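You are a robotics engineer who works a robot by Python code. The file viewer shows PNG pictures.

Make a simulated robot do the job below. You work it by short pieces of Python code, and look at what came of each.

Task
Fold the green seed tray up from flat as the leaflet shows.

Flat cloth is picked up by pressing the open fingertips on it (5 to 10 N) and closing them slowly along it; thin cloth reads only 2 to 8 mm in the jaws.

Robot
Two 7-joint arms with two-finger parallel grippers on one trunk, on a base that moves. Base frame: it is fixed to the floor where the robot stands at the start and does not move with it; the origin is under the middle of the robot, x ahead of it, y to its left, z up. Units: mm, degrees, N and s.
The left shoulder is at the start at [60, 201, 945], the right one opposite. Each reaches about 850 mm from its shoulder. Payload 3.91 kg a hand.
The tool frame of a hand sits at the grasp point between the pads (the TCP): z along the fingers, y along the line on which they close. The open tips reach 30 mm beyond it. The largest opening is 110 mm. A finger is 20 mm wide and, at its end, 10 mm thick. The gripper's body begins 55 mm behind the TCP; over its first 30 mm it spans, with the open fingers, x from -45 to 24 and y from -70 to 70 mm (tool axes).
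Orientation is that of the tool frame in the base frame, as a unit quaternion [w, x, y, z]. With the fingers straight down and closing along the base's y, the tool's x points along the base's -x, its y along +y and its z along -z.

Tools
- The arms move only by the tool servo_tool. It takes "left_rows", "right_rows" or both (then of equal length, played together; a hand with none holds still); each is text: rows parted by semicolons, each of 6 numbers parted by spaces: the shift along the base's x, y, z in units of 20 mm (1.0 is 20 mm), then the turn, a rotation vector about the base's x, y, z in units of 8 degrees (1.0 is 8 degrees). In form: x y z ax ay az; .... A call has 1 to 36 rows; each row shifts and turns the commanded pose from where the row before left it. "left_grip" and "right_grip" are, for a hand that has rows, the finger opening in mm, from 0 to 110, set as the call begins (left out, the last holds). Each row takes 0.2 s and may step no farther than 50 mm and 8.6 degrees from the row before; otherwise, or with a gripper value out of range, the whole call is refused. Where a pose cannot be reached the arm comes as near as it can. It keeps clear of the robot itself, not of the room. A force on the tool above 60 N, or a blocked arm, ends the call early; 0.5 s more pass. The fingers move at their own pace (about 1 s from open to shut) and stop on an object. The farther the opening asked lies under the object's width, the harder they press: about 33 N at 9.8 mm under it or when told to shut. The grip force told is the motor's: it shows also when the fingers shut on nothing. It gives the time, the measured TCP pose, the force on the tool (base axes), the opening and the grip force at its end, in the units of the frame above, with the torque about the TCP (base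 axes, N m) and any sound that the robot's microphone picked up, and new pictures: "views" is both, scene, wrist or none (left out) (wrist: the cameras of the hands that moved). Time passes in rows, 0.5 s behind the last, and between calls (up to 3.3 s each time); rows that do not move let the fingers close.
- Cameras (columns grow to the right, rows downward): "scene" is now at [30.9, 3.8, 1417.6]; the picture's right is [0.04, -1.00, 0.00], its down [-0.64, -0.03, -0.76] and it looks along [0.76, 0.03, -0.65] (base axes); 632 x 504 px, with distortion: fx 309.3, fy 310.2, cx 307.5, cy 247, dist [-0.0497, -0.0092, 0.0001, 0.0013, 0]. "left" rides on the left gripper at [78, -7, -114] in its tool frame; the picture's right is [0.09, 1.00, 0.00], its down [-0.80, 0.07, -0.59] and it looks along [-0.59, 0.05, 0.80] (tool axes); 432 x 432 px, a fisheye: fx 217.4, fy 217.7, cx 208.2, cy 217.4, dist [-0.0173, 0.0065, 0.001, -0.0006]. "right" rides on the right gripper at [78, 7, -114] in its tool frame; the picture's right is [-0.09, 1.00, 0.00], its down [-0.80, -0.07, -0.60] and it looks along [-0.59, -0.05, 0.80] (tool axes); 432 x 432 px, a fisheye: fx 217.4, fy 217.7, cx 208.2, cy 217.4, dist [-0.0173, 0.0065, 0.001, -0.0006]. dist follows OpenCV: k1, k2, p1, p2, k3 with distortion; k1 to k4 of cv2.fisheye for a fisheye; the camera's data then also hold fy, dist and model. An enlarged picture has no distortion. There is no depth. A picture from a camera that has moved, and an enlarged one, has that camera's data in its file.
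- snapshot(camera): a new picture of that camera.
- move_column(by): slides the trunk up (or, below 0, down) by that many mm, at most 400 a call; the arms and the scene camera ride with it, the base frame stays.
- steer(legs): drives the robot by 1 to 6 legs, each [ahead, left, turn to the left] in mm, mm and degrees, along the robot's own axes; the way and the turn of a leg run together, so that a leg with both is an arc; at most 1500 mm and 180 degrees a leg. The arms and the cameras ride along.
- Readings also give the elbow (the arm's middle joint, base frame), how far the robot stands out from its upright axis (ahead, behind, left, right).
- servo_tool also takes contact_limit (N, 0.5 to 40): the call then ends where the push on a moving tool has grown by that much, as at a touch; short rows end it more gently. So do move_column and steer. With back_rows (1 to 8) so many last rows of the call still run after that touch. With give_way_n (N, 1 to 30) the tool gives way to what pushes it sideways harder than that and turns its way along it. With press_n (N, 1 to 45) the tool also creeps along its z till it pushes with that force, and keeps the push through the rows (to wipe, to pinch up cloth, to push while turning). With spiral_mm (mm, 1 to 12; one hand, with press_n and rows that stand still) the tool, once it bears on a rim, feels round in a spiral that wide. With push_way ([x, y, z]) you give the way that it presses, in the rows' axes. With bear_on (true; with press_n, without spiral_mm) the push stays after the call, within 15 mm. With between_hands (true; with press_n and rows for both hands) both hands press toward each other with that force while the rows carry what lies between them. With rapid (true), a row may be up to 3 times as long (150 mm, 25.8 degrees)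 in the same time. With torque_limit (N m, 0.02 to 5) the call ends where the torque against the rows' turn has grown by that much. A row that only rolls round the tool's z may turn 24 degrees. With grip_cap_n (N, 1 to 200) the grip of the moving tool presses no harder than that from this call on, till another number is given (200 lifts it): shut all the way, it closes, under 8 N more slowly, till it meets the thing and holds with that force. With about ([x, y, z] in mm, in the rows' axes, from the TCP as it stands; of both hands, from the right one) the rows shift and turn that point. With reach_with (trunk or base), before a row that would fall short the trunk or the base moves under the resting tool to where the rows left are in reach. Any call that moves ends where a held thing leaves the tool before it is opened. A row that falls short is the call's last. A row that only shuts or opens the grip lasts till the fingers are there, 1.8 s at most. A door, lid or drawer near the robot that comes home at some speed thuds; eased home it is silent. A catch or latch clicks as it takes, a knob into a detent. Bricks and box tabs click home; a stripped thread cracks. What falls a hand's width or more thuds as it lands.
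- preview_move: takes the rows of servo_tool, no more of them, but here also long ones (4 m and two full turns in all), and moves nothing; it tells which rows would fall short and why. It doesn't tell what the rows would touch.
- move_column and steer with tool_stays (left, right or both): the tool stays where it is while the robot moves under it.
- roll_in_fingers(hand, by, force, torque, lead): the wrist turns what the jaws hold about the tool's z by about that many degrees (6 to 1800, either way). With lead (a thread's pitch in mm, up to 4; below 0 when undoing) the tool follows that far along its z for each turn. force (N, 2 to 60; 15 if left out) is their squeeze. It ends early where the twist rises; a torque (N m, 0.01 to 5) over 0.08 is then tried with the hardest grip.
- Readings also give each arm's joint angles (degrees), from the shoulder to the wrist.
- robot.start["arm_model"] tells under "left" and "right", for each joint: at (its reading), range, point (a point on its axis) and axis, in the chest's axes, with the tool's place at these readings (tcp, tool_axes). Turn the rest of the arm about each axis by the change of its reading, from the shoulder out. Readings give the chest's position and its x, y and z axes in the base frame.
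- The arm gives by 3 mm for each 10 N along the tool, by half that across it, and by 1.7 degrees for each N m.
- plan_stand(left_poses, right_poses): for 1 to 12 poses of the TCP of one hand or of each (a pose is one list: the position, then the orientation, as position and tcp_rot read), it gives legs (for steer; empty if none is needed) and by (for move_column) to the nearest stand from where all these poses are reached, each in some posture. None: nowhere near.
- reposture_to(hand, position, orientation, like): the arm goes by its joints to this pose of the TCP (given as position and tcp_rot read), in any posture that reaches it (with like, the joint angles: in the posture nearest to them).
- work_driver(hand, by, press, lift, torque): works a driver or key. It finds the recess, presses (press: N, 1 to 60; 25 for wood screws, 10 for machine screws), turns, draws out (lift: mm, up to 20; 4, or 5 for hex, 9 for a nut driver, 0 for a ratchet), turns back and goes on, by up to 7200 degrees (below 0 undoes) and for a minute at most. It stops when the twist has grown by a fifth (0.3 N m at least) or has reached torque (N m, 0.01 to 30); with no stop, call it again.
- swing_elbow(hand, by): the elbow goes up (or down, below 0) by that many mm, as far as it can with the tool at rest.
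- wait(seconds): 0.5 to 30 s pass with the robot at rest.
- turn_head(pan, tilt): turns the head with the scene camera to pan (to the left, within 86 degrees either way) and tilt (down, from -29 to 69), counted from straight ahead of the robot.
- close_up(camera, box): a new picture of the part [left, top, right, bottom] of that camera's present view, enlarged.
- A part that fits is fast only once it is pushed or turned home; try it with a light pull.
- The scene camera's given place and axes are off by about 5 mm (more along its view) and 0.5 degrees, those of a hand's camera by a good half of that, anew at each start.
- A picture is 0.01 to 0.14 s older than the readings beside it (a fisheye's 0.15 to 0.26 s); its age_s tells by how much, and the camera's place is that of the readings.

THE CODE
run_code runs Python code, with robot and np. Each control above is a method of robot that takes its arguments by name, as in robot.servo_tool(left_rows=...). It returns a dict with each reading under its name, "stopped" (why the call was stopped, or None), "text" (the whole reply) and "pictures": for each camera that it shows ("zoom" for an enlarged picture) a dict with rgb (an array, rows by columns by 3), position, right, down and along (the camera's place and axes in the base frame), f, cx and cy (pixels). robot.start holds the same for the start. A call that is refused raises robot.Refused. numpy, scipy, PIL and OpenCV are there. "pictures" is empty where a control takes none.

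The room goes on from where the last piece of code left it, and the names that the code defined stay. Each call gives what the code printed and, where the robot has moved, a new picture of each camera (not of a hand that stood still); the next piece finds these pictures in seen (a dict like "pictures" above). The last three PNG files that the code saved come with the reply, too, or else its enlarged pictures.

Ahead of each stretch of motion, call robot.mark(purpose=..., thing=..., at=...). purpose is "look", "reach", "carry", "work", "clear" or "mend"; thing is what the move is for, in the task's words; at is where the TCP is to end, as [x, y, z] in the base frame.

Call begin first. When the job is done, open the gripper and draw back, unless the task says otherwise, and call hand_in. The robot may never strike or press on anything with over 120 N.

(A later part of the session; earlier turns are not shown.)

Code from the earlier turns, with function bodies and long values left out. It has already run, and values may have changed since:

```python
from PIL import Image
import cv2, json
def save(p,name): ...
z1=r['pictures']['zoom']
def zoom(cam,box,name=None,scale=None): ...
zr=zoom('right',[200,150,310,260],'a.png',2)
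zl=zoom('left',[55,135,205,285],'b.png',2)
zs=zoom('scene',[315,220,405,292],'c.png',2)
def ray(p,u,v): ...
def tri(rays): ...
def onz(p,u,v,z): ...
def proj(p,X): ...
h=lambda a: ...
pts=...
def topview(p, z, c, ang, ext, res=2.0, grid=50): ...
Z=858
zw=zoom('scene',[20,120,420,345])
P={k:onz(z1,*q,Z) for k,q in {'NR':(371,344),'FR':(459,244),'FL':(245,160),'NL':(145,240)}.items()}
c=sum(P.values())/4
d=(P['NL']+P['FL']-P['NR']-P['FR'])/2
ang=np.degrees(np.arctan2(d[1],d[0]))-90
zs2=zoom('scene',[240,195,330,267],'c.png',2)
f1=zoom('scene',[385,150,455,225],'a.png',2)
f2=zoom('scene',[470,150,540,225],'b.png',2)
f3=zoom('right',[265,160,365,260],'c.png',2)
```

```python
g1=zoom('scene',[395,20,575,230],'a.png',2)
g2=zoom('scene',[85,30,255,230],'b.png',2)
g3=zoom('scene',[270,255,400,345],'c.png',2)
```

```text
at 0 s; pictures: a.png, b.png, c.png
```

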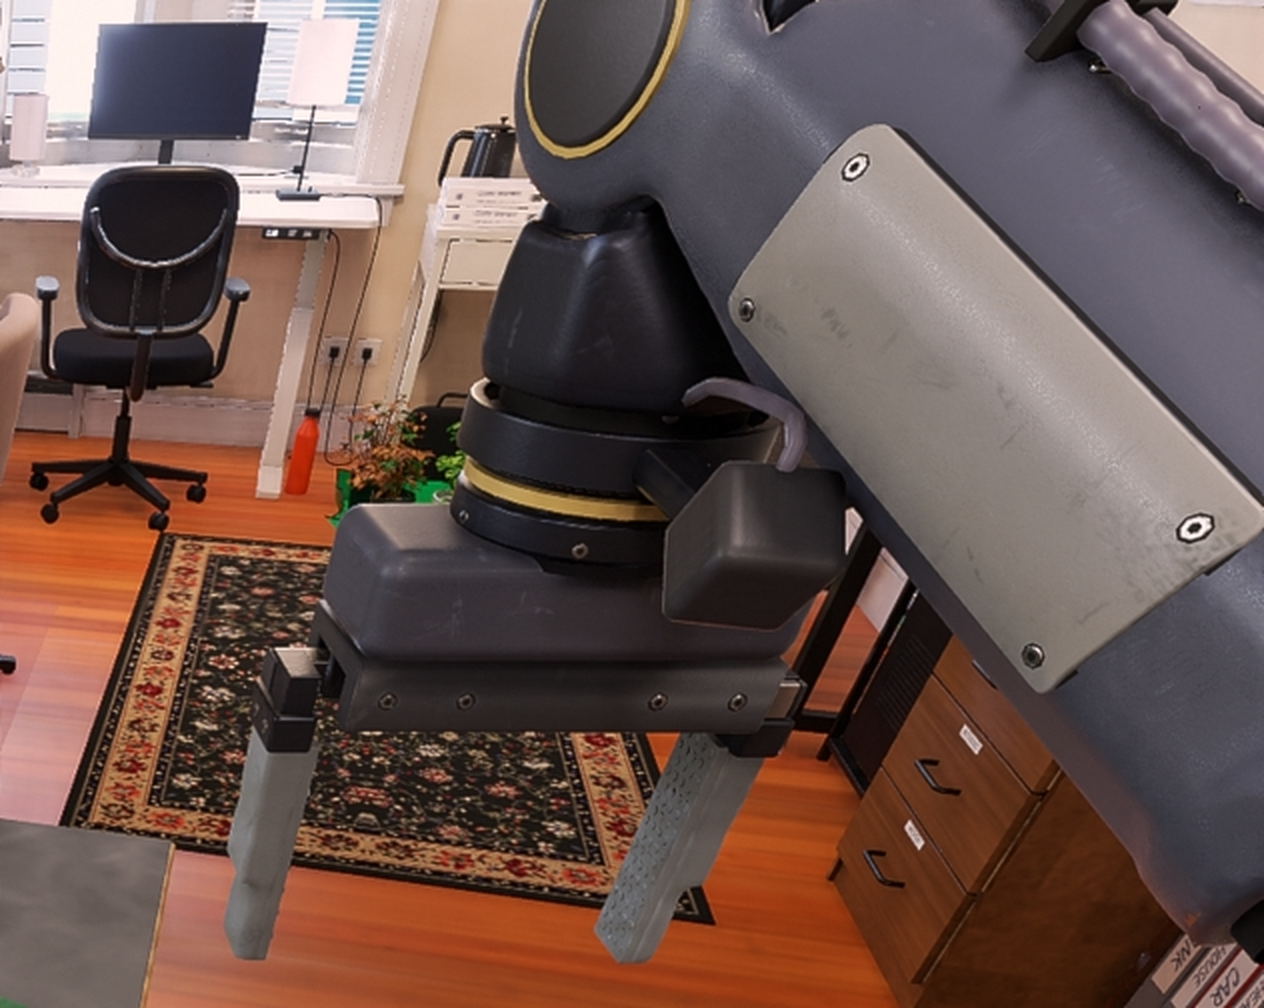

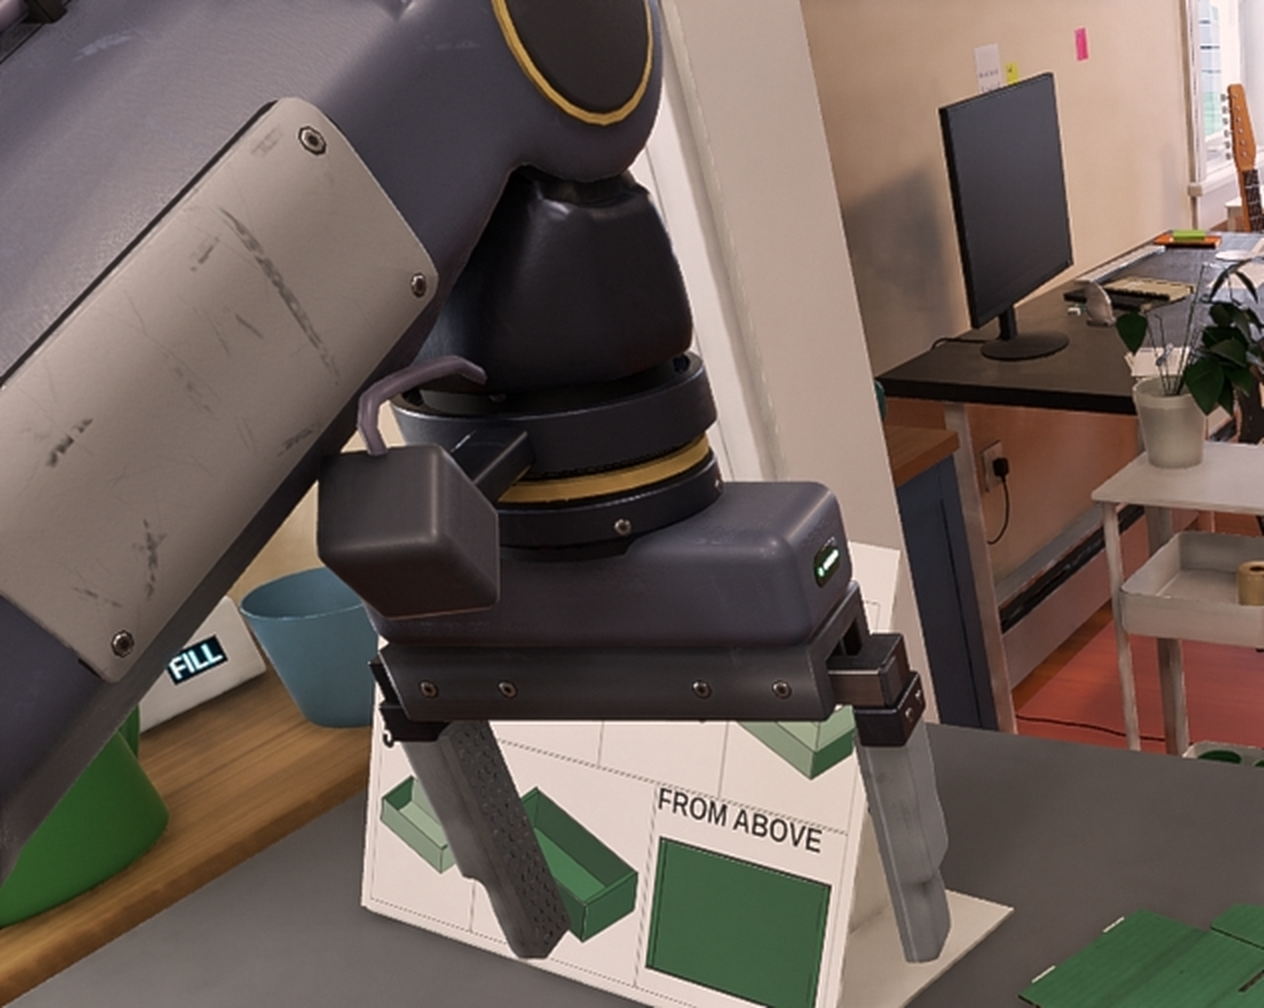

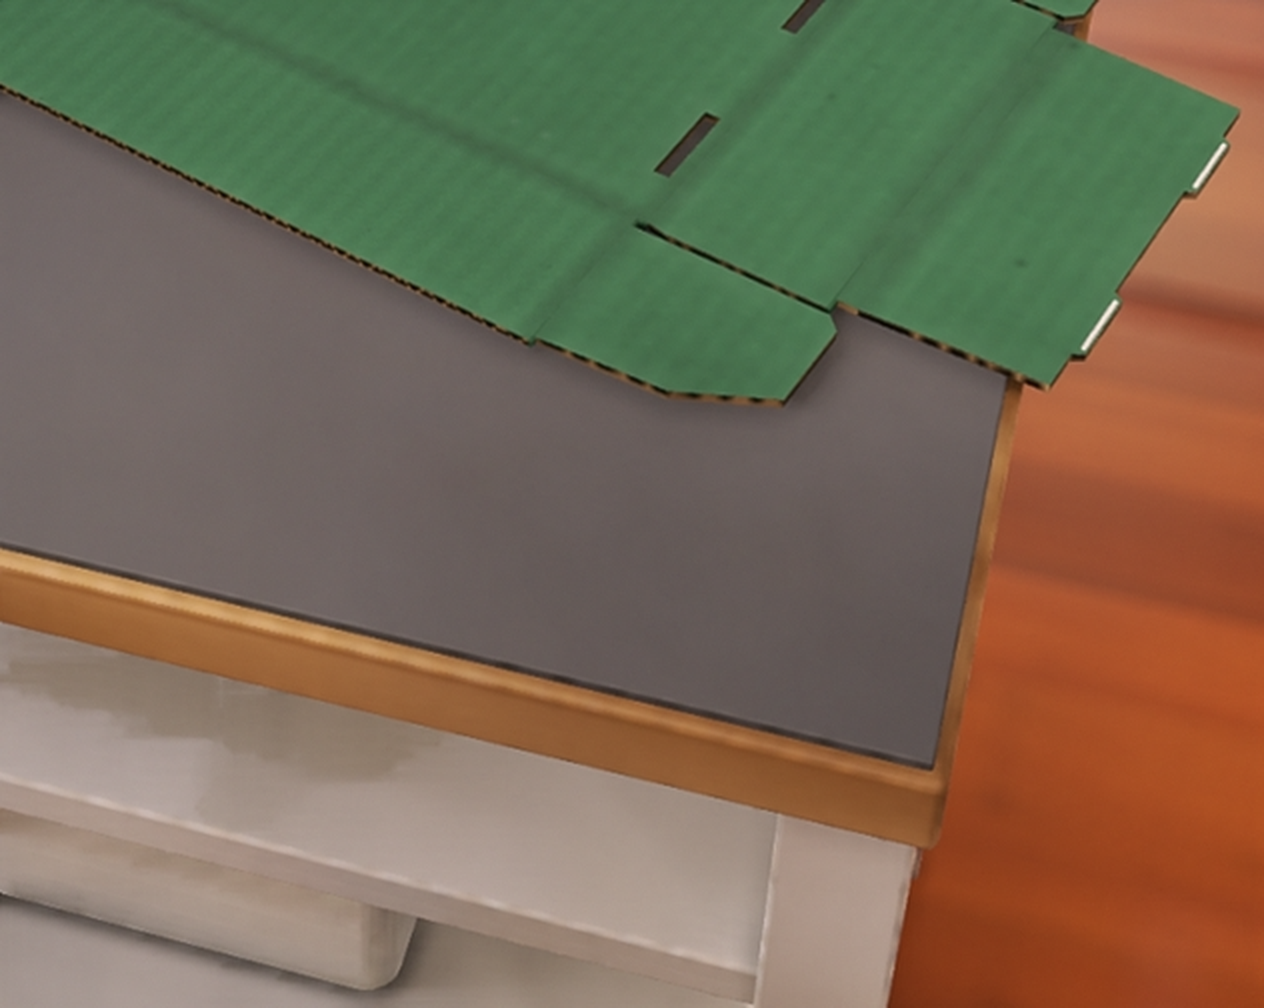

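```python
from scipy.spatial.transform import Rotation as Rot, Slerp
from scipy.optimize import least_squares
def Rq(q): return Rot.from_quat([q[1],q[2],q[3],q[0]])
S=robot.start
zr2=zoom('right',[205,85,315,195],'a.png',2)
f4=zoom('right',[70,170,170,270],'b.png',2)
f5=zoom('left',[260,165,360,265],'c.png',2)
for nm,p,hand,loc in [('f1',f1,'right',(10,55,30)),('f2',f2,'right',(10,-55,30)),('f2',f2,'right',(-10,-55,30)),('g2',g2,'left',(10,55,30)),('g2',g2,'left',(-10,55,30)),('g2',g2,'left',(10,-55,30)),('f3',f3,'right',(10,55,30)),('f3',f3,'right',(-10,55,30)),('f4',f4,'right',(10,-55,30)),('f4',f4,'right',(-10,-55,30)),('zl',zl,'left',(10,-55,30)),('zl',zl,'left',(-10,-55,30)),('f5',f5,'left',(10,55,30)),('f5',f5,'left',(-10,55,30))]:
    X=np.array(S[hand+'_position'])+Rq(S[hand+'_tcp_rot']).apply(loc)
    print(nm,loc,proj(p,X)*2+.5)
```

```text
f1 (10, 55, 30) [568.  982.3]
f2 (10, -55, 30) [ 447.  1017.1]
f2 (-10, -55, 30) [372.2 911.1]
g2 (10, 55, 30) [570.8 960.1]
g2 (-10, 55, 30) [598.1 924.1]
g2 (10, -55, 30) [921.3 968.8]
f3 (10, 55, 30) [128.1 188. ]
f3 (-10, 55, 30) [107.1 340.7]
f4 (10, -55, 30) [614.4 156.1]
f4 (-10, -55, 30) [665.5 313.8]
zl (10, -55, 30) [531.9 256. ]
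zl (-10, -55, 30) [546.4 364.9]
f5 (10, 55, 30) [135.2 210. ]
f5 (-10, 55, 30) [ 87.9 355.9]
at 0 s; pictures: a.png, b.png, c.png
```

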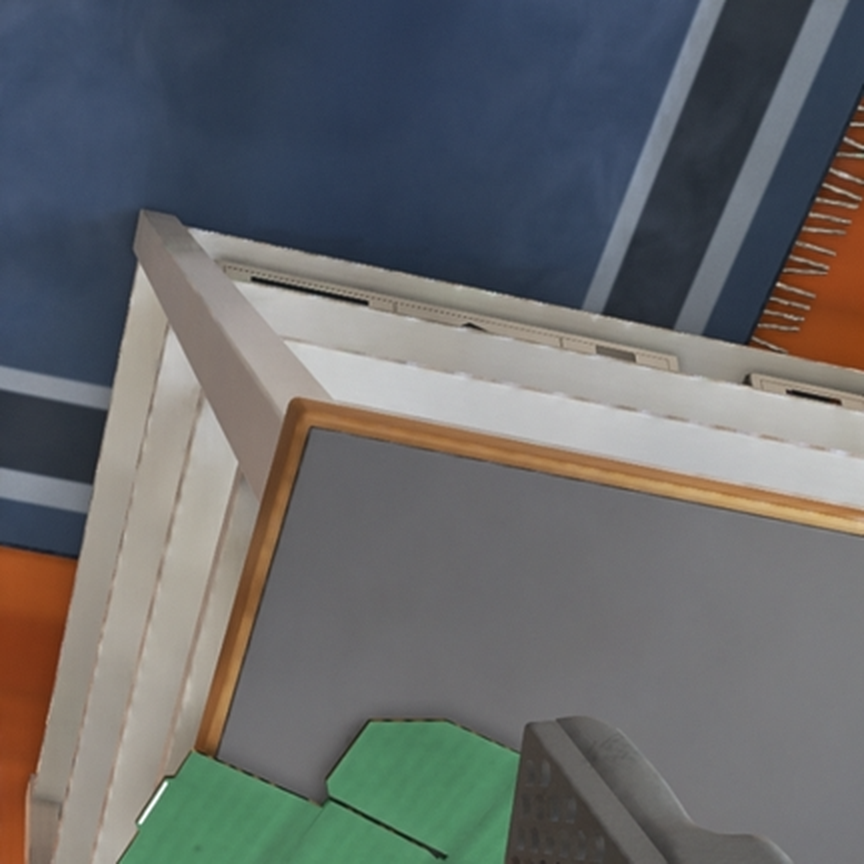

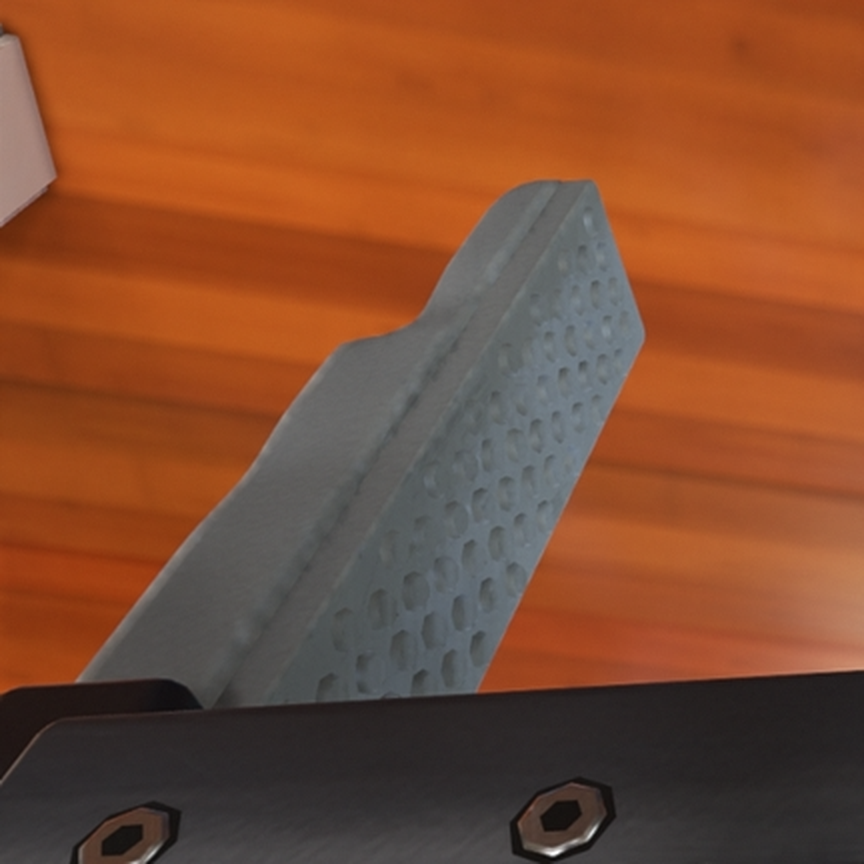

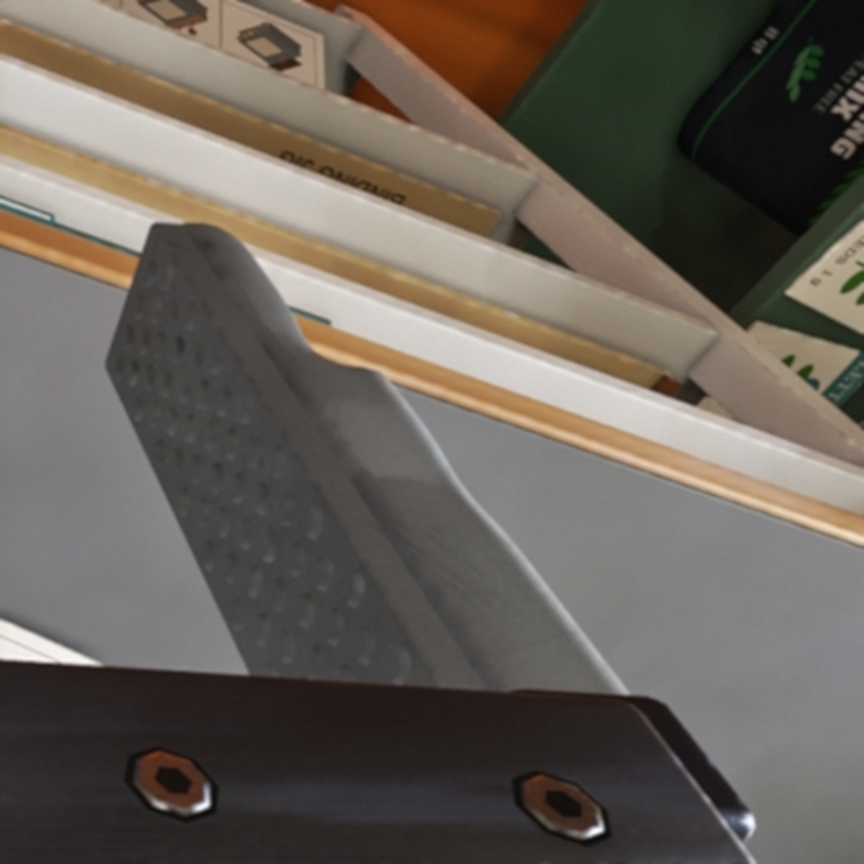

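```python
def corr(p,x):
    # x: 3 shift (cam axes), 3 rot (deg, cam axes)
    A=np.array([p['right'],p['down'],p['along']]).T
    B=A@Rot.from_rotvec(np.radians(x[3:6])).as_matrix()
    q=dict(p);q['position']=np.array(p['position'])+A@x[:3];q['right'],q['down'],q['along']=B.T
    return q
fo=[(f1,'scene','right',(1,1),(543,923)),(f2,'scene','right',(1,-1),(450,943)),(f2,'scene','right',(-1,-1),(375,841)),
(g2,'scene','left',(1,1),(546,957)),(g2,'scene','left',(-1,1),(573,922)),(g2,'scene','left',(1,-1),(905,957)),
(f3,'right','right',(1,1),(150,208)),(f3,'right','right',(-1,1),(128,357)),(f4,'right','right',(1,-1),(594,180)),(f4,'right','right',(-1,-1),(645,335)),
(zl,'left','left',(1,-1),(520,262)),(zl,'left','left',(-1,-1),(535,370)),(f5,'left','left',(1,1),(151,224)),(f5,'left','left',(-1,1),(106,366))]
obs={}
for k,(a,b,c_) in pts.items():
    obs[k]=[(zr,'right',h(a)),(zs,'scene',h(c_))]+([(zl,'left',h(b))] if b else [])
obs['tc']=[(zr2,'right',h((310,428))),(g3,'scene',h((932,765))),(zl,'left',h((161,6)))]
obs['NL']=[(zl,'left',h((725,550))),(zs2,'scene',h((441,654)))]
obs['earNL']=[(zl,'left',h((839,566))),(zs2,'scene',h((104,636)))]
keys=list(obs)
ci={'scene':0,'left':6,'right':12}
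def res(x):
    r=[]
    for cam,i in ci.items():
        s=1 if cam=='scene' else .6
        r+=list(x[i:i+3]/(np.array([4,4,7])*s))+list(x[i+3:i+6]/(0.4*s))
    hx,hy,hz,Zb=x[18:22]
    r+=[(hx-10)/.5,(hy-55)/1,(hz-30)/1]
    for p,cam,hand,sg,uv in fo:
        X=np.array(S[hand+'_position'])+Rq(S[hand+'_tcp_rot']).apply([sg[0]*hx,sg[1]*hy,hz])
        q=corr(p,x[ci[cam]:ci[cam]+6]); dist=(X-q['position'])@q['along']
        r+=list((proj(q,X)-h(uv))*dist/p['f']/(0.6 if cam=='scene' else 0.3))
    for j,k in enumerate(keys):
        X=np.array([x[22+2*j],x[23+2*j],Zb-(3 if k=='tc' else 0)])
        for p,cam,uv in obs[k]:
            q=corr(p,x[ci[cam]:ci[cam]+6]); dist=(X-q['position'])@q['along']
            r+=list((proj(q,X)-uv)*dist/p['f']/0.7)
    return np.array(r)
x0=np.r_[np.zeros(18),10,55,30,860,np.concatenate([onz(obs[k][0][0],*obs[k][0][2],860)[:2] for k in keys])]
sol=least_squares(res,x0); x=sol.x
np.set_printoptions(precision=2)
print(x[:18].reshape(3,6),x[18:22]); print(dict(zip(keys,x[22:].reshape(-1,2)))); print(sol.fun)
cov=np.linalg.inv(sol.jac.T@sol.jac);print(np.sqrt(np.diag(cov))[:24])
CAL={k:x[i:i+6].copy() for k,i in ci.items()}
```

```text
[[ 2.89  4.7   5.6   0.22  0.05  0.83]
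 [ 0.24 -1.07  2.99  0.03 -0.08 -0.25]
 [-0.23 -1.76  4.02  0.22  0.06 -0.06]] [  9.61  55.69  29.09 861.76]
{'flapN': array([ 538.33, -145.05]), 'flapF': array([ 639.76, -211.29]), 'spot': array([ 580.34, -144.14]), 'earN1': array([532.13, -79.97]), 'earN2': array([555.49, -94.58]), 'slot1': array([612.78, -52.29]), 'slot2': array([ 693.79, -107.66]), 'cornerF': array([ 708.45, -120.11]), 'earF': array([ 702.24, -189.58]), 'tc': array([ 428.8 , -104.47]), 'NL': array([707.43, 132.13]), 'earNL': array([712.94, 201.69])}
[ 0.72  1.18  0.8   0.56  0.13  2.07  0.1  -0.45  0.71  0.11 -0.35 -1.05 -0.1  -0.73  0.96  0.93  0.26 -0.24 -0.78  0.69 -0.91  0.13 -0.59 -0.03
 -0.34 -0.03 -0.03 -0.06 -0.2  -0.13 -0.08  0.33  1.63 -0.01 -0.03 -0.17  0.42  0.01 -0.12  0.23 -0.19  0.07 -0.14 -0.03 -0.83  0.59  0.31 -0.61
  0.54 -0.86 -0.13 -0.69  0.07  0.15  0.03  0.02  0.62  0.08  1.24  0.09  0.37 -0.44 -0.41  0.15  0.56  0.5   0.68 -0.46 -0.26  0.19 -0.17  0.62
 -0.08 -0.5  -0.76  0.1  -0.18  0.48  0.44  1.48  0.83  1.42  0.74 -0.02 -0.13 -0.01 -0.15 -0.03 -0.11 -0.03 -0.12  0.37 -0.23 -0.23  0.05 -0.63
  0.47  0.27  0.18 -0.52 -0.76 -0.72 -0.58 -0.29 -0.13 -0.3  -0.21 -0.21 -1.05 -0.27 -1.3 ]
[1.26 1.3  0.8  0.14 0.13 0.06 0.42 0.68 1.08 0.15 0.12 0.09 0.48 0.68 1.08 0.15 0.14 0.11 0.12 0.27 0.91 2.09 1.59 0.82]
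at 0 s; pictures: none, as the robot has not moved
```

```python
ZT=859.0; ZB=862.0
def zc(cam,box,name=None,scale=None): return corr(zoom(cam,box,name,scale),CAL[cam])
z1c=corr(z1,CAL['scene']); g3c=corr(g3,CAL['scene']); zwc=corr(zw,CAL['scene'])
P={k:onz(z1c,*q,ZB) for k,q in {'NR':(371,344),'FR':(459,244),'FL':(245,160),'NL':(145,240)}.items()}
c=sum(P.values())/4; d=(P['NL']+P['FL']-P['NR']-P['FR'])/2; ang=np.degrees(np.arctan2(d[1],d[0]))-90; print(c,np.linalg.norm(d),ang)
Image.fromarray(topview(z1c,ZB,c,ang,(140,240),3,20)).save('a.png')
tc=onz(g3c,*h((932,765)),ZT); tl=onz(g3c,*h((0,542)),ZT); tf=onz(z1c,568,66,ZT)
print(tc,tl,tf,np.degrees(np.arctan2(*(tl-tc)[1::-1])),np.degrees(np.arctan2(*(tf-tc)[1::-1])))
Image.fromarray(topview(corr(zr2,CAL['right']),ZT,tc,-14.5,(100,100),4,10)).save('b.png')
# arm model
AM=S['arm_model']
def fk(hand,q):
    m=AM[hand];R=Rot.identity();t=np.zeros(3);P=[]
    for i in range(7):
        a=np.array(m['axis'][i]);p=np.array(m['point'][i]);P.append(R.apply(p)+t)
        Ri=Rot.from_rotvec(a/np.linalg.norm(a)*np.radians(q[i]-m['at'][i]))
        t=R.apply(p-Ri.apply(p))+t;R=R*Ri
    return R.apply(m['tcp'])+t,R*Rot.from_matrix(np.array(m['tool_axes']).T),P
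print(fk('left',S['left_joint angles'])[0]@np.array(S['chest axes'])+S['chest position'],S['left_position'])
Pm=np.array(AM['right']['point']);print(np.linalg.norm(Pm[3]-Pm[1]),np.linalg.norm(Pm[5]-Pm[3]),np.linalg.norm(Pm[5]-Pm[1]))
for q4 in (2,10,20,30,60,90,120,150):
    q=np.array(AM['right']['at']);q[3]=q4;P_=fk('right',q)[2];print(q4,np.linalg.norm(P_[5]-P_[1]))
```

```text
[707.36   5.58 862.  ] 211.9342256338738 -32.806962112816365
[ 428.   -104.69  859.  ] [484.8  107.75 859.  ] [ 997.96 -258.59  859.  ] 75.03184849502918 -15.110799577606596
[ 419.93  196.02 1180.58] [397.9, 195.8, 1189.0]
337.95350271893915 311.9313385987371 573.7698929013268
2 649.7893895367592
10 647.4327586348084
20 640.0613886517611
30 627.8270835614037
60 563.0645362237672
90 460.0438790666079
120 325.89129561151293
150 170.2564402684731
at 0 s; pictures: a.png, b.png
```

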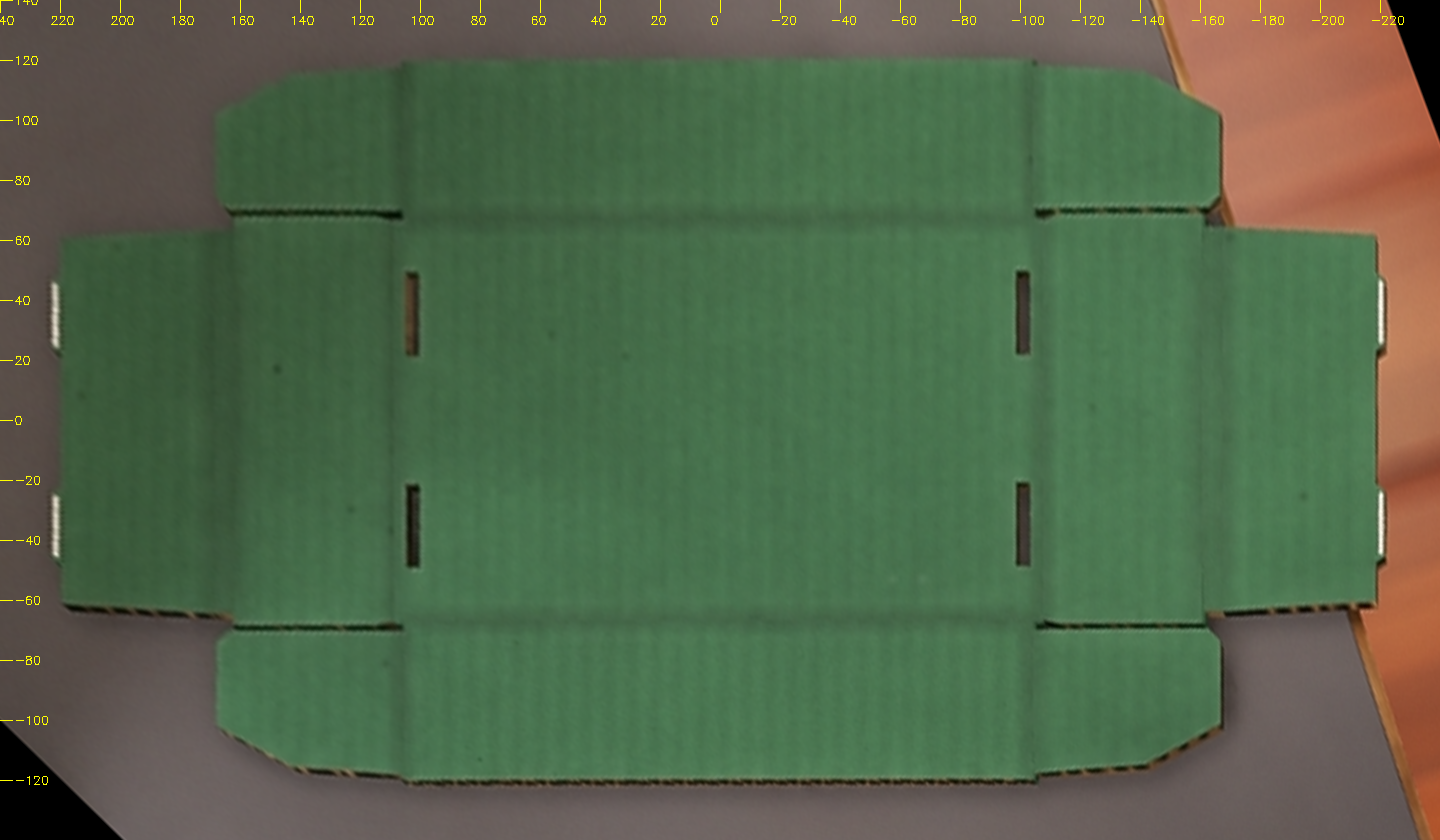

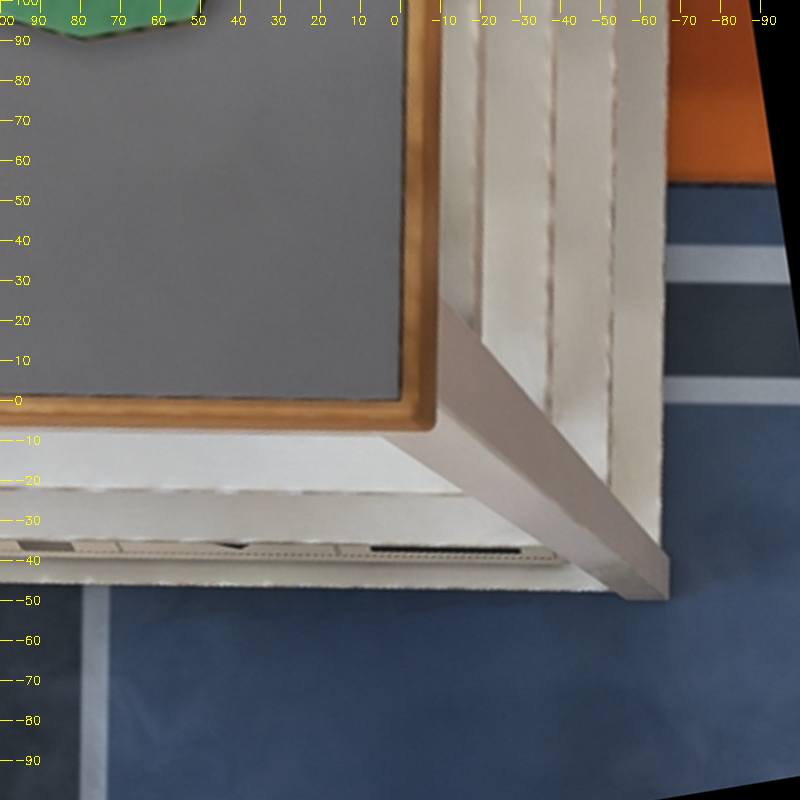

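```python
from scipy.interpolate import PchipInterpolator, CubicSpline
np.set_printoptions(precision=1)
ST=dict(S)
def upd(r,show=('left','right')):
    for k,v in r.items():
        if k!='pictures': ST[k]=v
    extra=[l for l in r['text'].split('\n') if not l.startswith(('left_','right_','trunk','robot x','stands','chest','head','time'))]
    print('t',r.get('time'),'stopped:',r['stopped'],extra)
    for hd in show:
        if hd+'_position' in r: print(' ',hd,r[hd+'_position'],'F',r[hd+'_ft_force'],'T',r[hd+'_ft_torque'],'w',r[hd+'_gripper_width'],r[hd+'_gripper_force'])
    return r
def pose(hand): return np.array(ST[hand+'_position'],float),Rq(ST[hand+'_tcp_rot'])
R0=Rot.from_euler('y',180,degrees=True)
class Fr:
    def __init__(s,c,ang): s.c=np.array([c[0],c[1],ZT]);s.ang=ang;s.R=Rot.from_euler('z',ang,degrees=True)
    def w(s,p): return s.c+s.R.apply(p)
    def l(s,P): return s.R.inv().apply(np.array(P)-s.c)
    def rot(s,pitch=0,lean=0,yaw=0): return s.R*Rot.from_euler('y',-pitch,degrees=True)*Rot.from_euler('x',lean,degrees=True)*Rot.from_euler('z',yaw,degrees=True)*R0
    def pose(s,p,pitch=0,lean=0,yaw=0,pt=(0,0,30)):
        R=s.rot(pitch,lean,yaw);return s.w(p)-R.apply(pt),R
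def to_rows(ps):
    out=[]
    for (p0,r0),(p1,r1) in zip(ps[:-1],ps[1:]):
        out.append(' '.join('%.4f'%a for a in np.r_[(p1-p0)/20,np.degrees((r1*r0.inv()).as_rotvec())/8]))
    return '; '.join(out)
def path(wps,step=35,astep=6,n=None,ease=True):
    # smooth path through waypoint poses
    Rr=wps[0][1]
    Y=np.array([np.r_[p,np.degrees((r*Rr.inv()).as_rotvec())] for p,r in wps])
    d=np.maximum(np.linalg.norm(np.diff(Y[:,:3],axis=0),axis=1)/step,np.linalg.norm(np.diff(Y[:,3:],axis=0),axis=1)/astep)+1e-6
    s=np.r_[0,np.cumsum(d)];f=PchipInterpolator(s,Y)
    if n is None: n=int(np.ceil(s[-1]*1.08))+(2 if ease else 0)
    w=np.ones(n)
    if ease and n>=5: w[0]=w[-1]=.3;w[1]=w[-2]=.75
    elif ease and n>=3: w[0]=w[-1]=.5
    t=np.r_[0,np.cumsum(w)]/w.sum()*s[-1]
    return [(y[:3],Rot.from_rotvec(np.radians(y[3:]))*Rr) for y in f(t)]
def mv(left=None,right=None,prev=False,**kw):
    a={}
    if left is not None: a['left_rows']=to_rows(left)
    if right is not None: a['right_rows']=to_rows(right)
    if prev:
        print(robot.preview_move(**a)['text']);return
    return upd(robot.servo_tool(**a,**kw))
def tip(hand,F,pt=(0,0,30)):
    p,R=pose(hand);return F.l(p+R.apply(pt))
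def frc(hand,F): return F.R.inv().apply(ST[hand+'_ft_force'])
T0=Fr(c,ang); TAB=Fr((428.3,-104.6),-15.05); T1=Fr(TAB.w([34,60,0]),-15.05); print(T1.c)
for pit in (15,20,25,30):
    ps=path([pose('left'),T0.pose((-15,45,70),pit,pt=(10,0,30)),T0.pose((-2,42,3),pit,pt=(10,0,30))])
    print(pit,len(ps));mv(left=ps,prev=True)
```

```text
[476.7 -55.5 859. ]
15 19
left hand would fall short: row 10, 11, 13 (row 10: joint 4 at its end (1 is at the shoulder); short by 10.0 mm and 1.0 degrees; the last pose is in reach with the trunk moved by 50.0 mm; with reach_with the robot looks for a place from which the rows are in reach)
20 19
every row is in reach
25 18
every row is in reach
30 18
every row is in reach
at 0 s; pictures: scene
```

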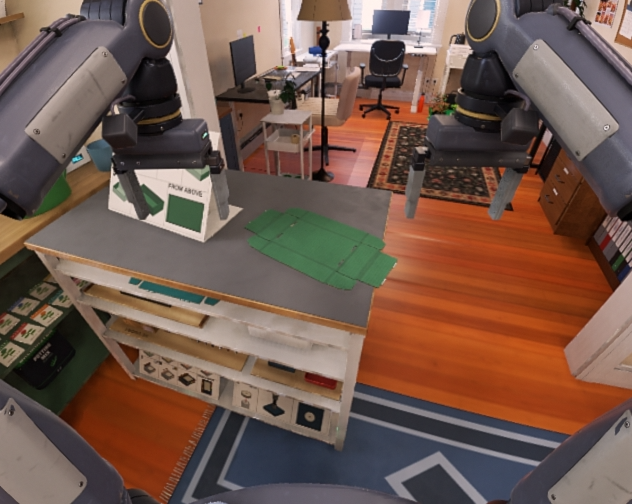

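```python
w=[pose('right'),T1.pose((-140,-80,20),30),T1.pose((-118,-80,-25),30),T1.pose((-110,-80,15),30),T1.pose((-55,-80,42),30),T1.pose((-55,-120,75),20),T1.pose((140,-120,60),-20),T1.pose((140,-98,-25),-20),T1.pose((120,-98,-25),-20),T1.pose((120,-98,20),-20),T1.pose((55,-98,42),-20),T1.pose((90,-150,20),0,20),T1.pose((25,-100,20),0,20)]
mv(right=path(w,n=36),prev=True)
w=[pose('left'),T0.pose((-2,42,3),22,pt=(10,0,30)),T1.pose((-2,42,3),0,pt=(10,0,30)),T1.pose((90,150,60),0,-20),T1.pose((-90,200,20),30,-20),T1.pose((-55,200,-25),30,-20),T1.pose((-55,120,90),30,-20)]
mv(left=path(w,n=36),prev=True)
```

```text
every row is in reach
every row is in reach
at 0 s; pictures: scene
```

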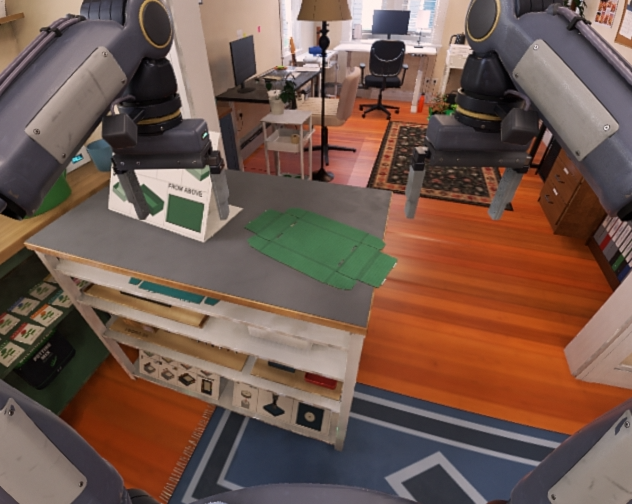

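```python
E=(10,0,30)
goal=T0.pose((-2,42,3),22,pt=E)
robot.mark(purpose='reach',thing='floor of the green seed tray',at=list(goal[0]))
ps=path([pose('left'),T0.pose((-25,45,70),22,pt=E),T0.pose((-2,42,14),22,pt=E)])
mv(left=ps,left_grip=96)
print(tip('left',T0,E),ST['left_joint angles'],ST['chest position'])
ps=path([pose('left'),T0.pose((-2,42,-5),22,pt=E)],step=3,ease=False)
mv(left=ps,contact_limit=4)
print(tip('left',T0,E),tip('left',T0,(10,50,30)),tip('left',T0,(10,-50,30)))
```

```text
t 4.7 stopped: None ["left joints allow a turn about the tool's z of: [160.0, -190.0]"]
  left [728.4, 42.5, 904.8] F [-0.3, -0.7, -0.1] T [0.02, -0.02, 0.0] w 96.1 0.1
  right [400.1, -190.8, 1191.5] F [0.1, 0.4, 0.4] T [0.01, 0.0, 0.04] w 110.1 0.0
[-0.  42.7 14.3] [-13.3, 76.0, 7.8, 13.4, -19.7, 75.2, -19.3] [-16.0, -0.7, 948.0]
t 6.5 stopped: stopped in row 7 (left hand): the force on the tool changed by as much as was asked; the commanded pose now lies on the row's line, as far along as the tool got ["left joints allow a turn about the tool's z of: [160.0, -190.0]", "stopped in row 7 (left hand): the force on the tool changed by as much as was asked; the commanded pose now lies on the row's line, as far along as the tool got"]
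  left [726.9, 43.3, 895.1] F [0.7, 0.5, 0.3] T [0.0, -0.01, 0.02] w 96.1 0.1
  right [401.1, -190.5, 1190.7] F [0.1, -0.4, -0.5] T [0.02, 0.03, -0.02] w 110.1 0.1
[-1.7 42.3  4.6] [-1.8 92.3  4.6] [-1.6 -7.7  4.5]
at 7 s; pictures: scene, left
```

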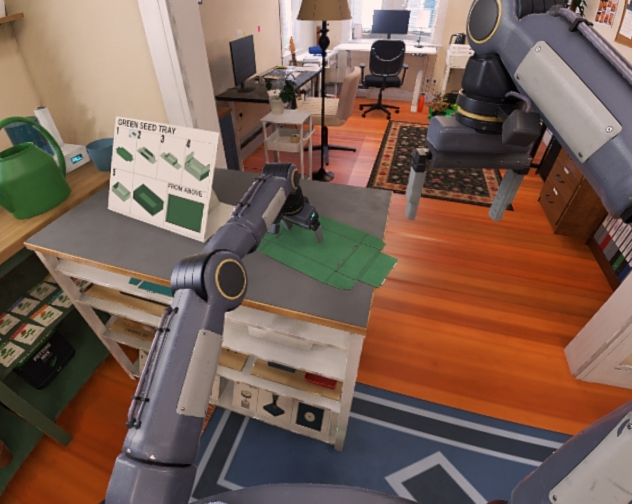

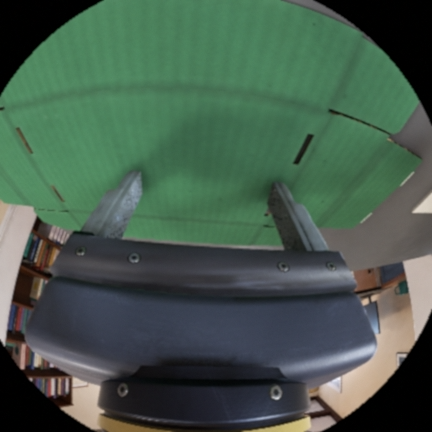

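```python
lf=zoom('scene',[102,110,227,245],'a.png',2)
print({k:v for k,v in seen['left'].items() if k!='rgb'})
def projN(p,X):
    d=np.asarray(X,float)-p['position'];x=d@p['right'];y=d@p['down'];z=d@p['along']
    m=p.get('model')
    if m and 'fish' in m:
        r=np.hypot(x,y)+1e-9;th=np.arctan2(r,z);k=p['dist'];td=th*(1+k[0]*th**2+k[1]*th**4+k[2]*th**6+k[3]*th**8)
        return np.stack([p['cx']+p['f']*td*x/r,p['cy']+p['fy']*td*y/r],-1)
    x=x/z;y=y/z
    if m:
        k=p['dist'];r2=x*x+y*y;f=1+k[0]*r2+k[1]*r2*r2
        x,y=x*f+2*k[2]*x*y+k[3]*(r2+2*x*x),y*f+k[2]*(r2+2*y*y)+2*k[3]*x*y
    return np.stack([p['cx']+p['f']*x,p['cy']+p.get('fy',p['f'])*y],-1)
def tv(p,F,z,ur,vr,res=3,grid=20):
    H=int((ur[1]-ur[0])*res);W=int((vr[1]-vr[0])*res)
    jj,ii=np.meshgrid(np.arange(W),np.arange(H))
    L=np.stack([ur[1]-ii/res,vr[1]-jj/res,np.full(ii.shape,float(z))],-1)
    uv=projN(p,F.w(L.reshape(-1,3))).reshape(H,W,2).astype(np.float32)
    im=cv2.remap(p['rgb'],uv[...,0],uv[...,1],cv2.INTER_CUBIC)
    for g in range(-1000,1000,grid):
        i=int((ur[1]-g)*res);j=int((vr[1]-g)*res)
        if 0<=i<H: cv2.line(im,(0,i),(12,i),(255,255,0),1);cv2.putText(im,str(g),(14,i+4),0,0.4,(255,255,0))
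        if 0<=j<W: cv2.line(im,(j,0),(j,12),(255,255,0),1);cv2.putText(im,str(g),(j-10,24),0,0.4,(255,255,0))
    return im
pl=corr(seen['left'],CAL['left'])
Image.fromarray(tv(pl,T0,3,(-130,130),(-180,240))).save('b.png')
zoom('scene',[255,185,375,275],'c.png',2);
```

```text
{'position': array([625.6,  98.7, 968.9]), 'right': array([ 0.5,  0.9, -0. ]), 'down': array([ 0.5, -0.2,  0.9]), 'along': array([ 0.7, -0.4, -0.5]), 'f': 217.4, 'cx': 208.2, 'cy': 217.4, 'fy': 217.7, 'dist': array([-0.,  0.,  0., -0.]), 'model': 'fisheye', 'age_s': 0.189}
at 7 s; pictures: a.png, b.png, c.png
```

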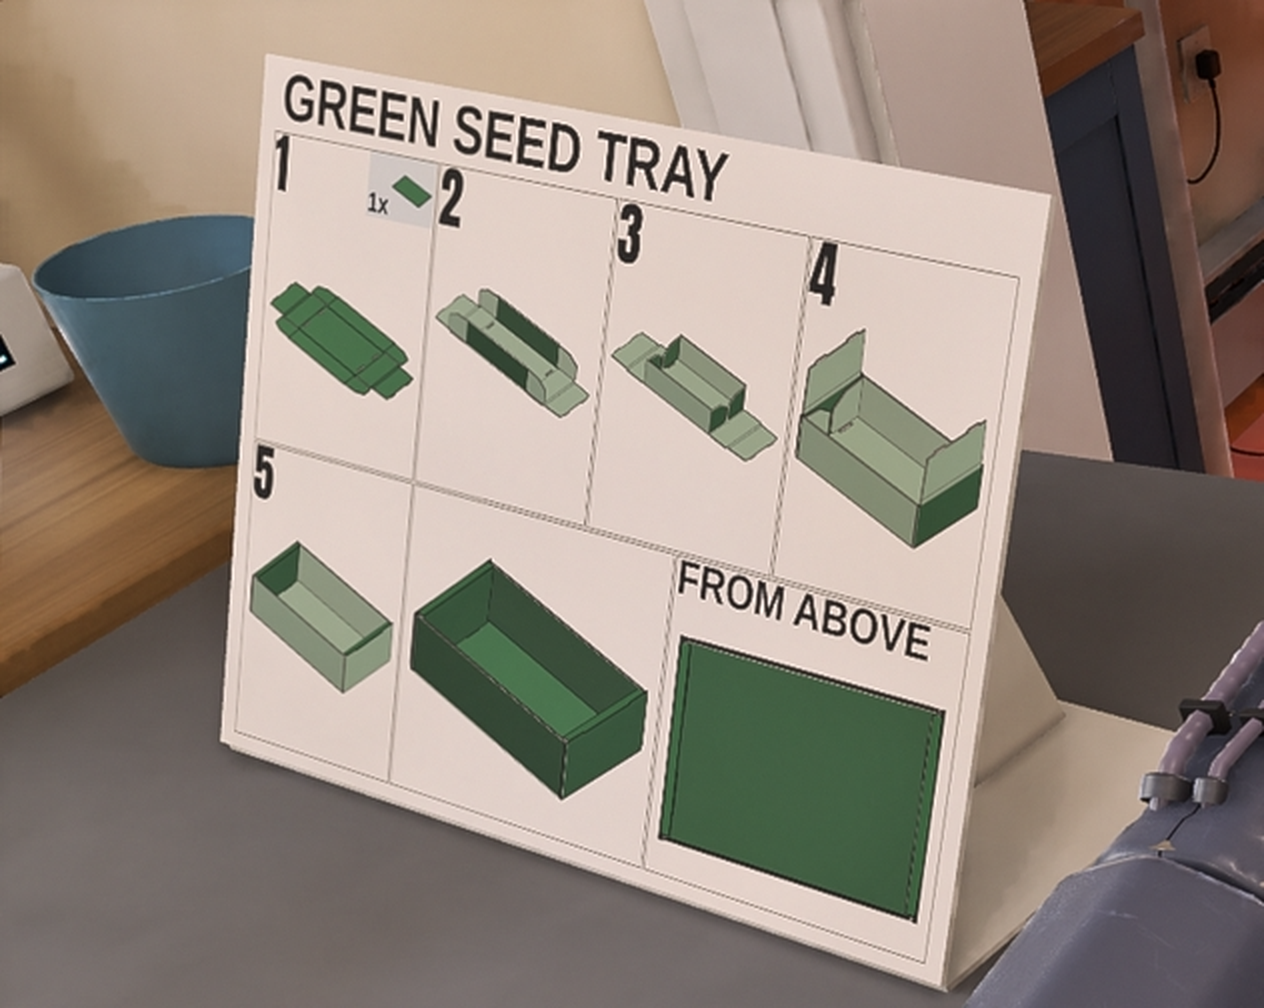

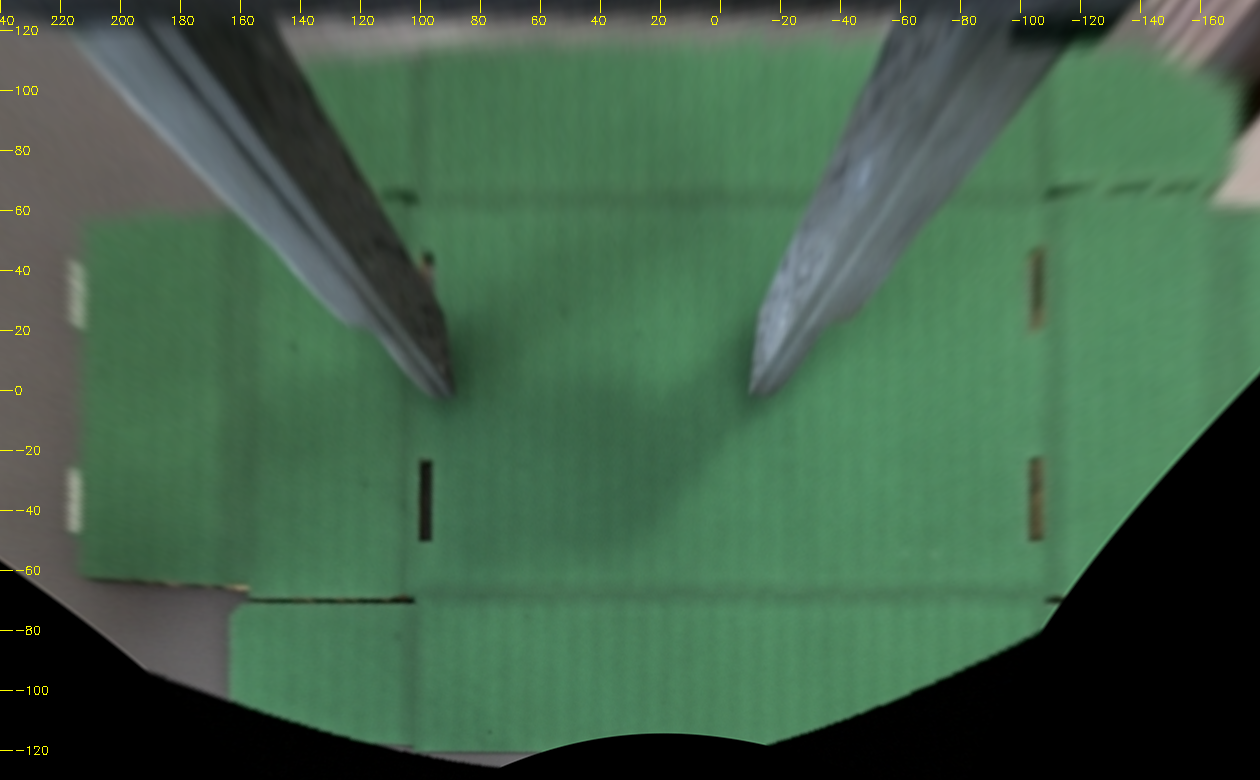

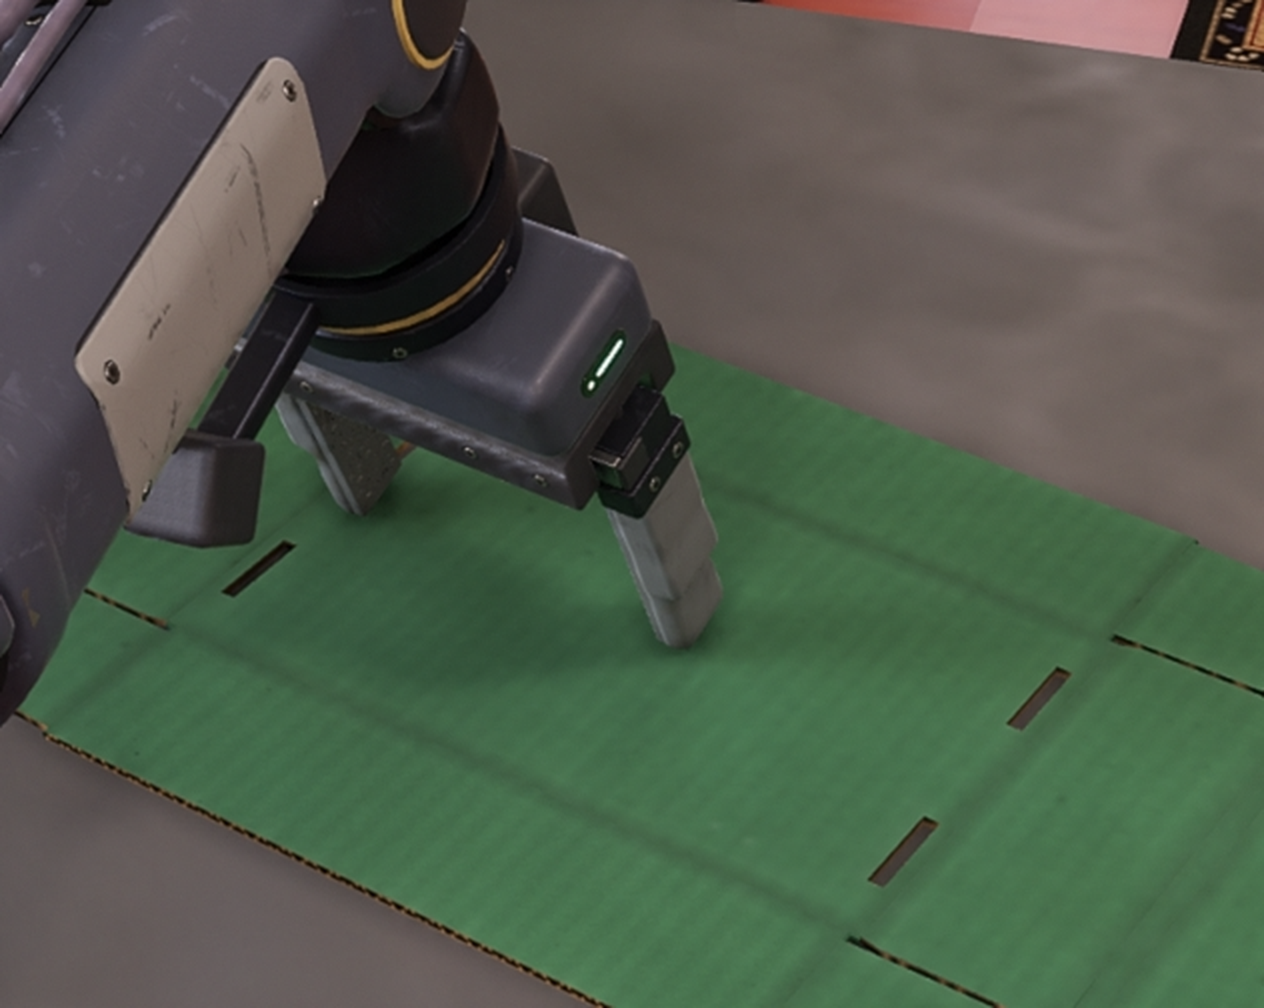

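```python
np.set_printoptions(precision=3)
def mount(pic,pos,q):
    R=Rq(q).inv();return R.apply(pic['position']-np.array(pos)),R.apply(pic['right']),R.apply(pic['down']),R.apply(pic['along'])
print(mount(S['pictures']['left'],S['left_position'],S['left_tcp_rot']))
print(mount(zl,S['left_position'],S['left_tcp_rot']))
print(mount(seen['left'],ST['left_position'],ST['left_tcp_rot']))
print(mount(S['pictures']['right'],S['right_position'],S['right_tcp_rot']))
print(mount(zr,S['right_position'],S['right_tcp_rot']))
r=robot.snapshot(camera='left');print(r['text'],r['pictures']['left']['position'])
print(seen['scene']['position'],seen['scene']['along'],ST['robot x, y, heading'])
np.set_printoptions(precision=1)
```

```text
(array([  77.1  ,   -6.028, -113.988]), array([ 0.09 ,  0.996, -0.003]), array([-0.8  ,  0.07 , -0.596]), array([-0.594,  0.057,  0.803]))
(array([  77.1  ,   -6.028, -113.988]), array([ 0.09 ,  0.996, -0.003]), array([-0.8  ,  0.07 , -0.596]), array([-0.594,  0.057,  0.803]))
(array([  77.773,   -8.014, -112.536]), array([0.089, 0.996, 0.   ]), array([-0.801,  0.072, -0.595]), array([-0.592,  0.053,  0.804]))
(array([  76.688,    5.971, -112.242]), array([-0.087,  0.996,  0.003]), array([-0.801, -0.068, -0.595]), array([-0.593, -0.054,  0.804]))
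(array([  76.688,    5.971, -112.242]), array([-0.087,  0.996,  0.003]), array([-0.801, -0.068, -0.595]), array([-0.593, -0.054,  0.804]))
taken [625.6  98.7 968.9]
[  32.1    3.2 1417.5] [ 0.762  0.033 -0.646] [-0.1, 2.2, -0.1]
at 7 s; pictures: none, as the robot has not moved
```

```python
zsn=zoom('scene',[315,220,405,292]); f2n=zoom('scene',[470,150,540,225]); zrn=zoom('right',[200,150,310,260])
g=lambda a:cv2.cvtColor(a,cv2.COLOR_RGB2GRAY).astype(np.float32)
print('blank px shift',cv2.phaseCorrelate(g(zs['rgb'])[150:500,130:630],g(zsn['rgb'])[150:500,130:630]))
X=T0.w([0,-150,3]);print('pred',proj(zsn,X)-proj(zs,X))
print('finger px shift',cv2.phaseCorrelate(g(f2['rgb'])[20:130,100:420],g(f2n['rgb'])[20:130,100:420]))
print('right cam blank shift',cv2.phaseCorrelate(g(zr['rgb'])[90:370,20:290],g(zrn['rgb'])[90:370,20:290]),'pred',proj(zrn,X)-proj(zr,X),zrn['position'],zr['position'])
```

```text
blank px shift ((-0.7448616692483654, 0.6367872606204799), 0.9976176142374674)
pred [-0.5 -0.1]
finger px shift ((6.994888181335398, 9.593759268819468), 0.4596529992421468)
right cam blank shift ((2.672689774443967, 0.4543410580206455), 0.8397405074947656) pred [1.3 3.1] [ 321.6 -184.3 1303.1] [ 323.6 -182.7 1305.1]
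at 7 s; pictures: 036_zoom.png, 037_zoom.png, 038_zoom.png
```

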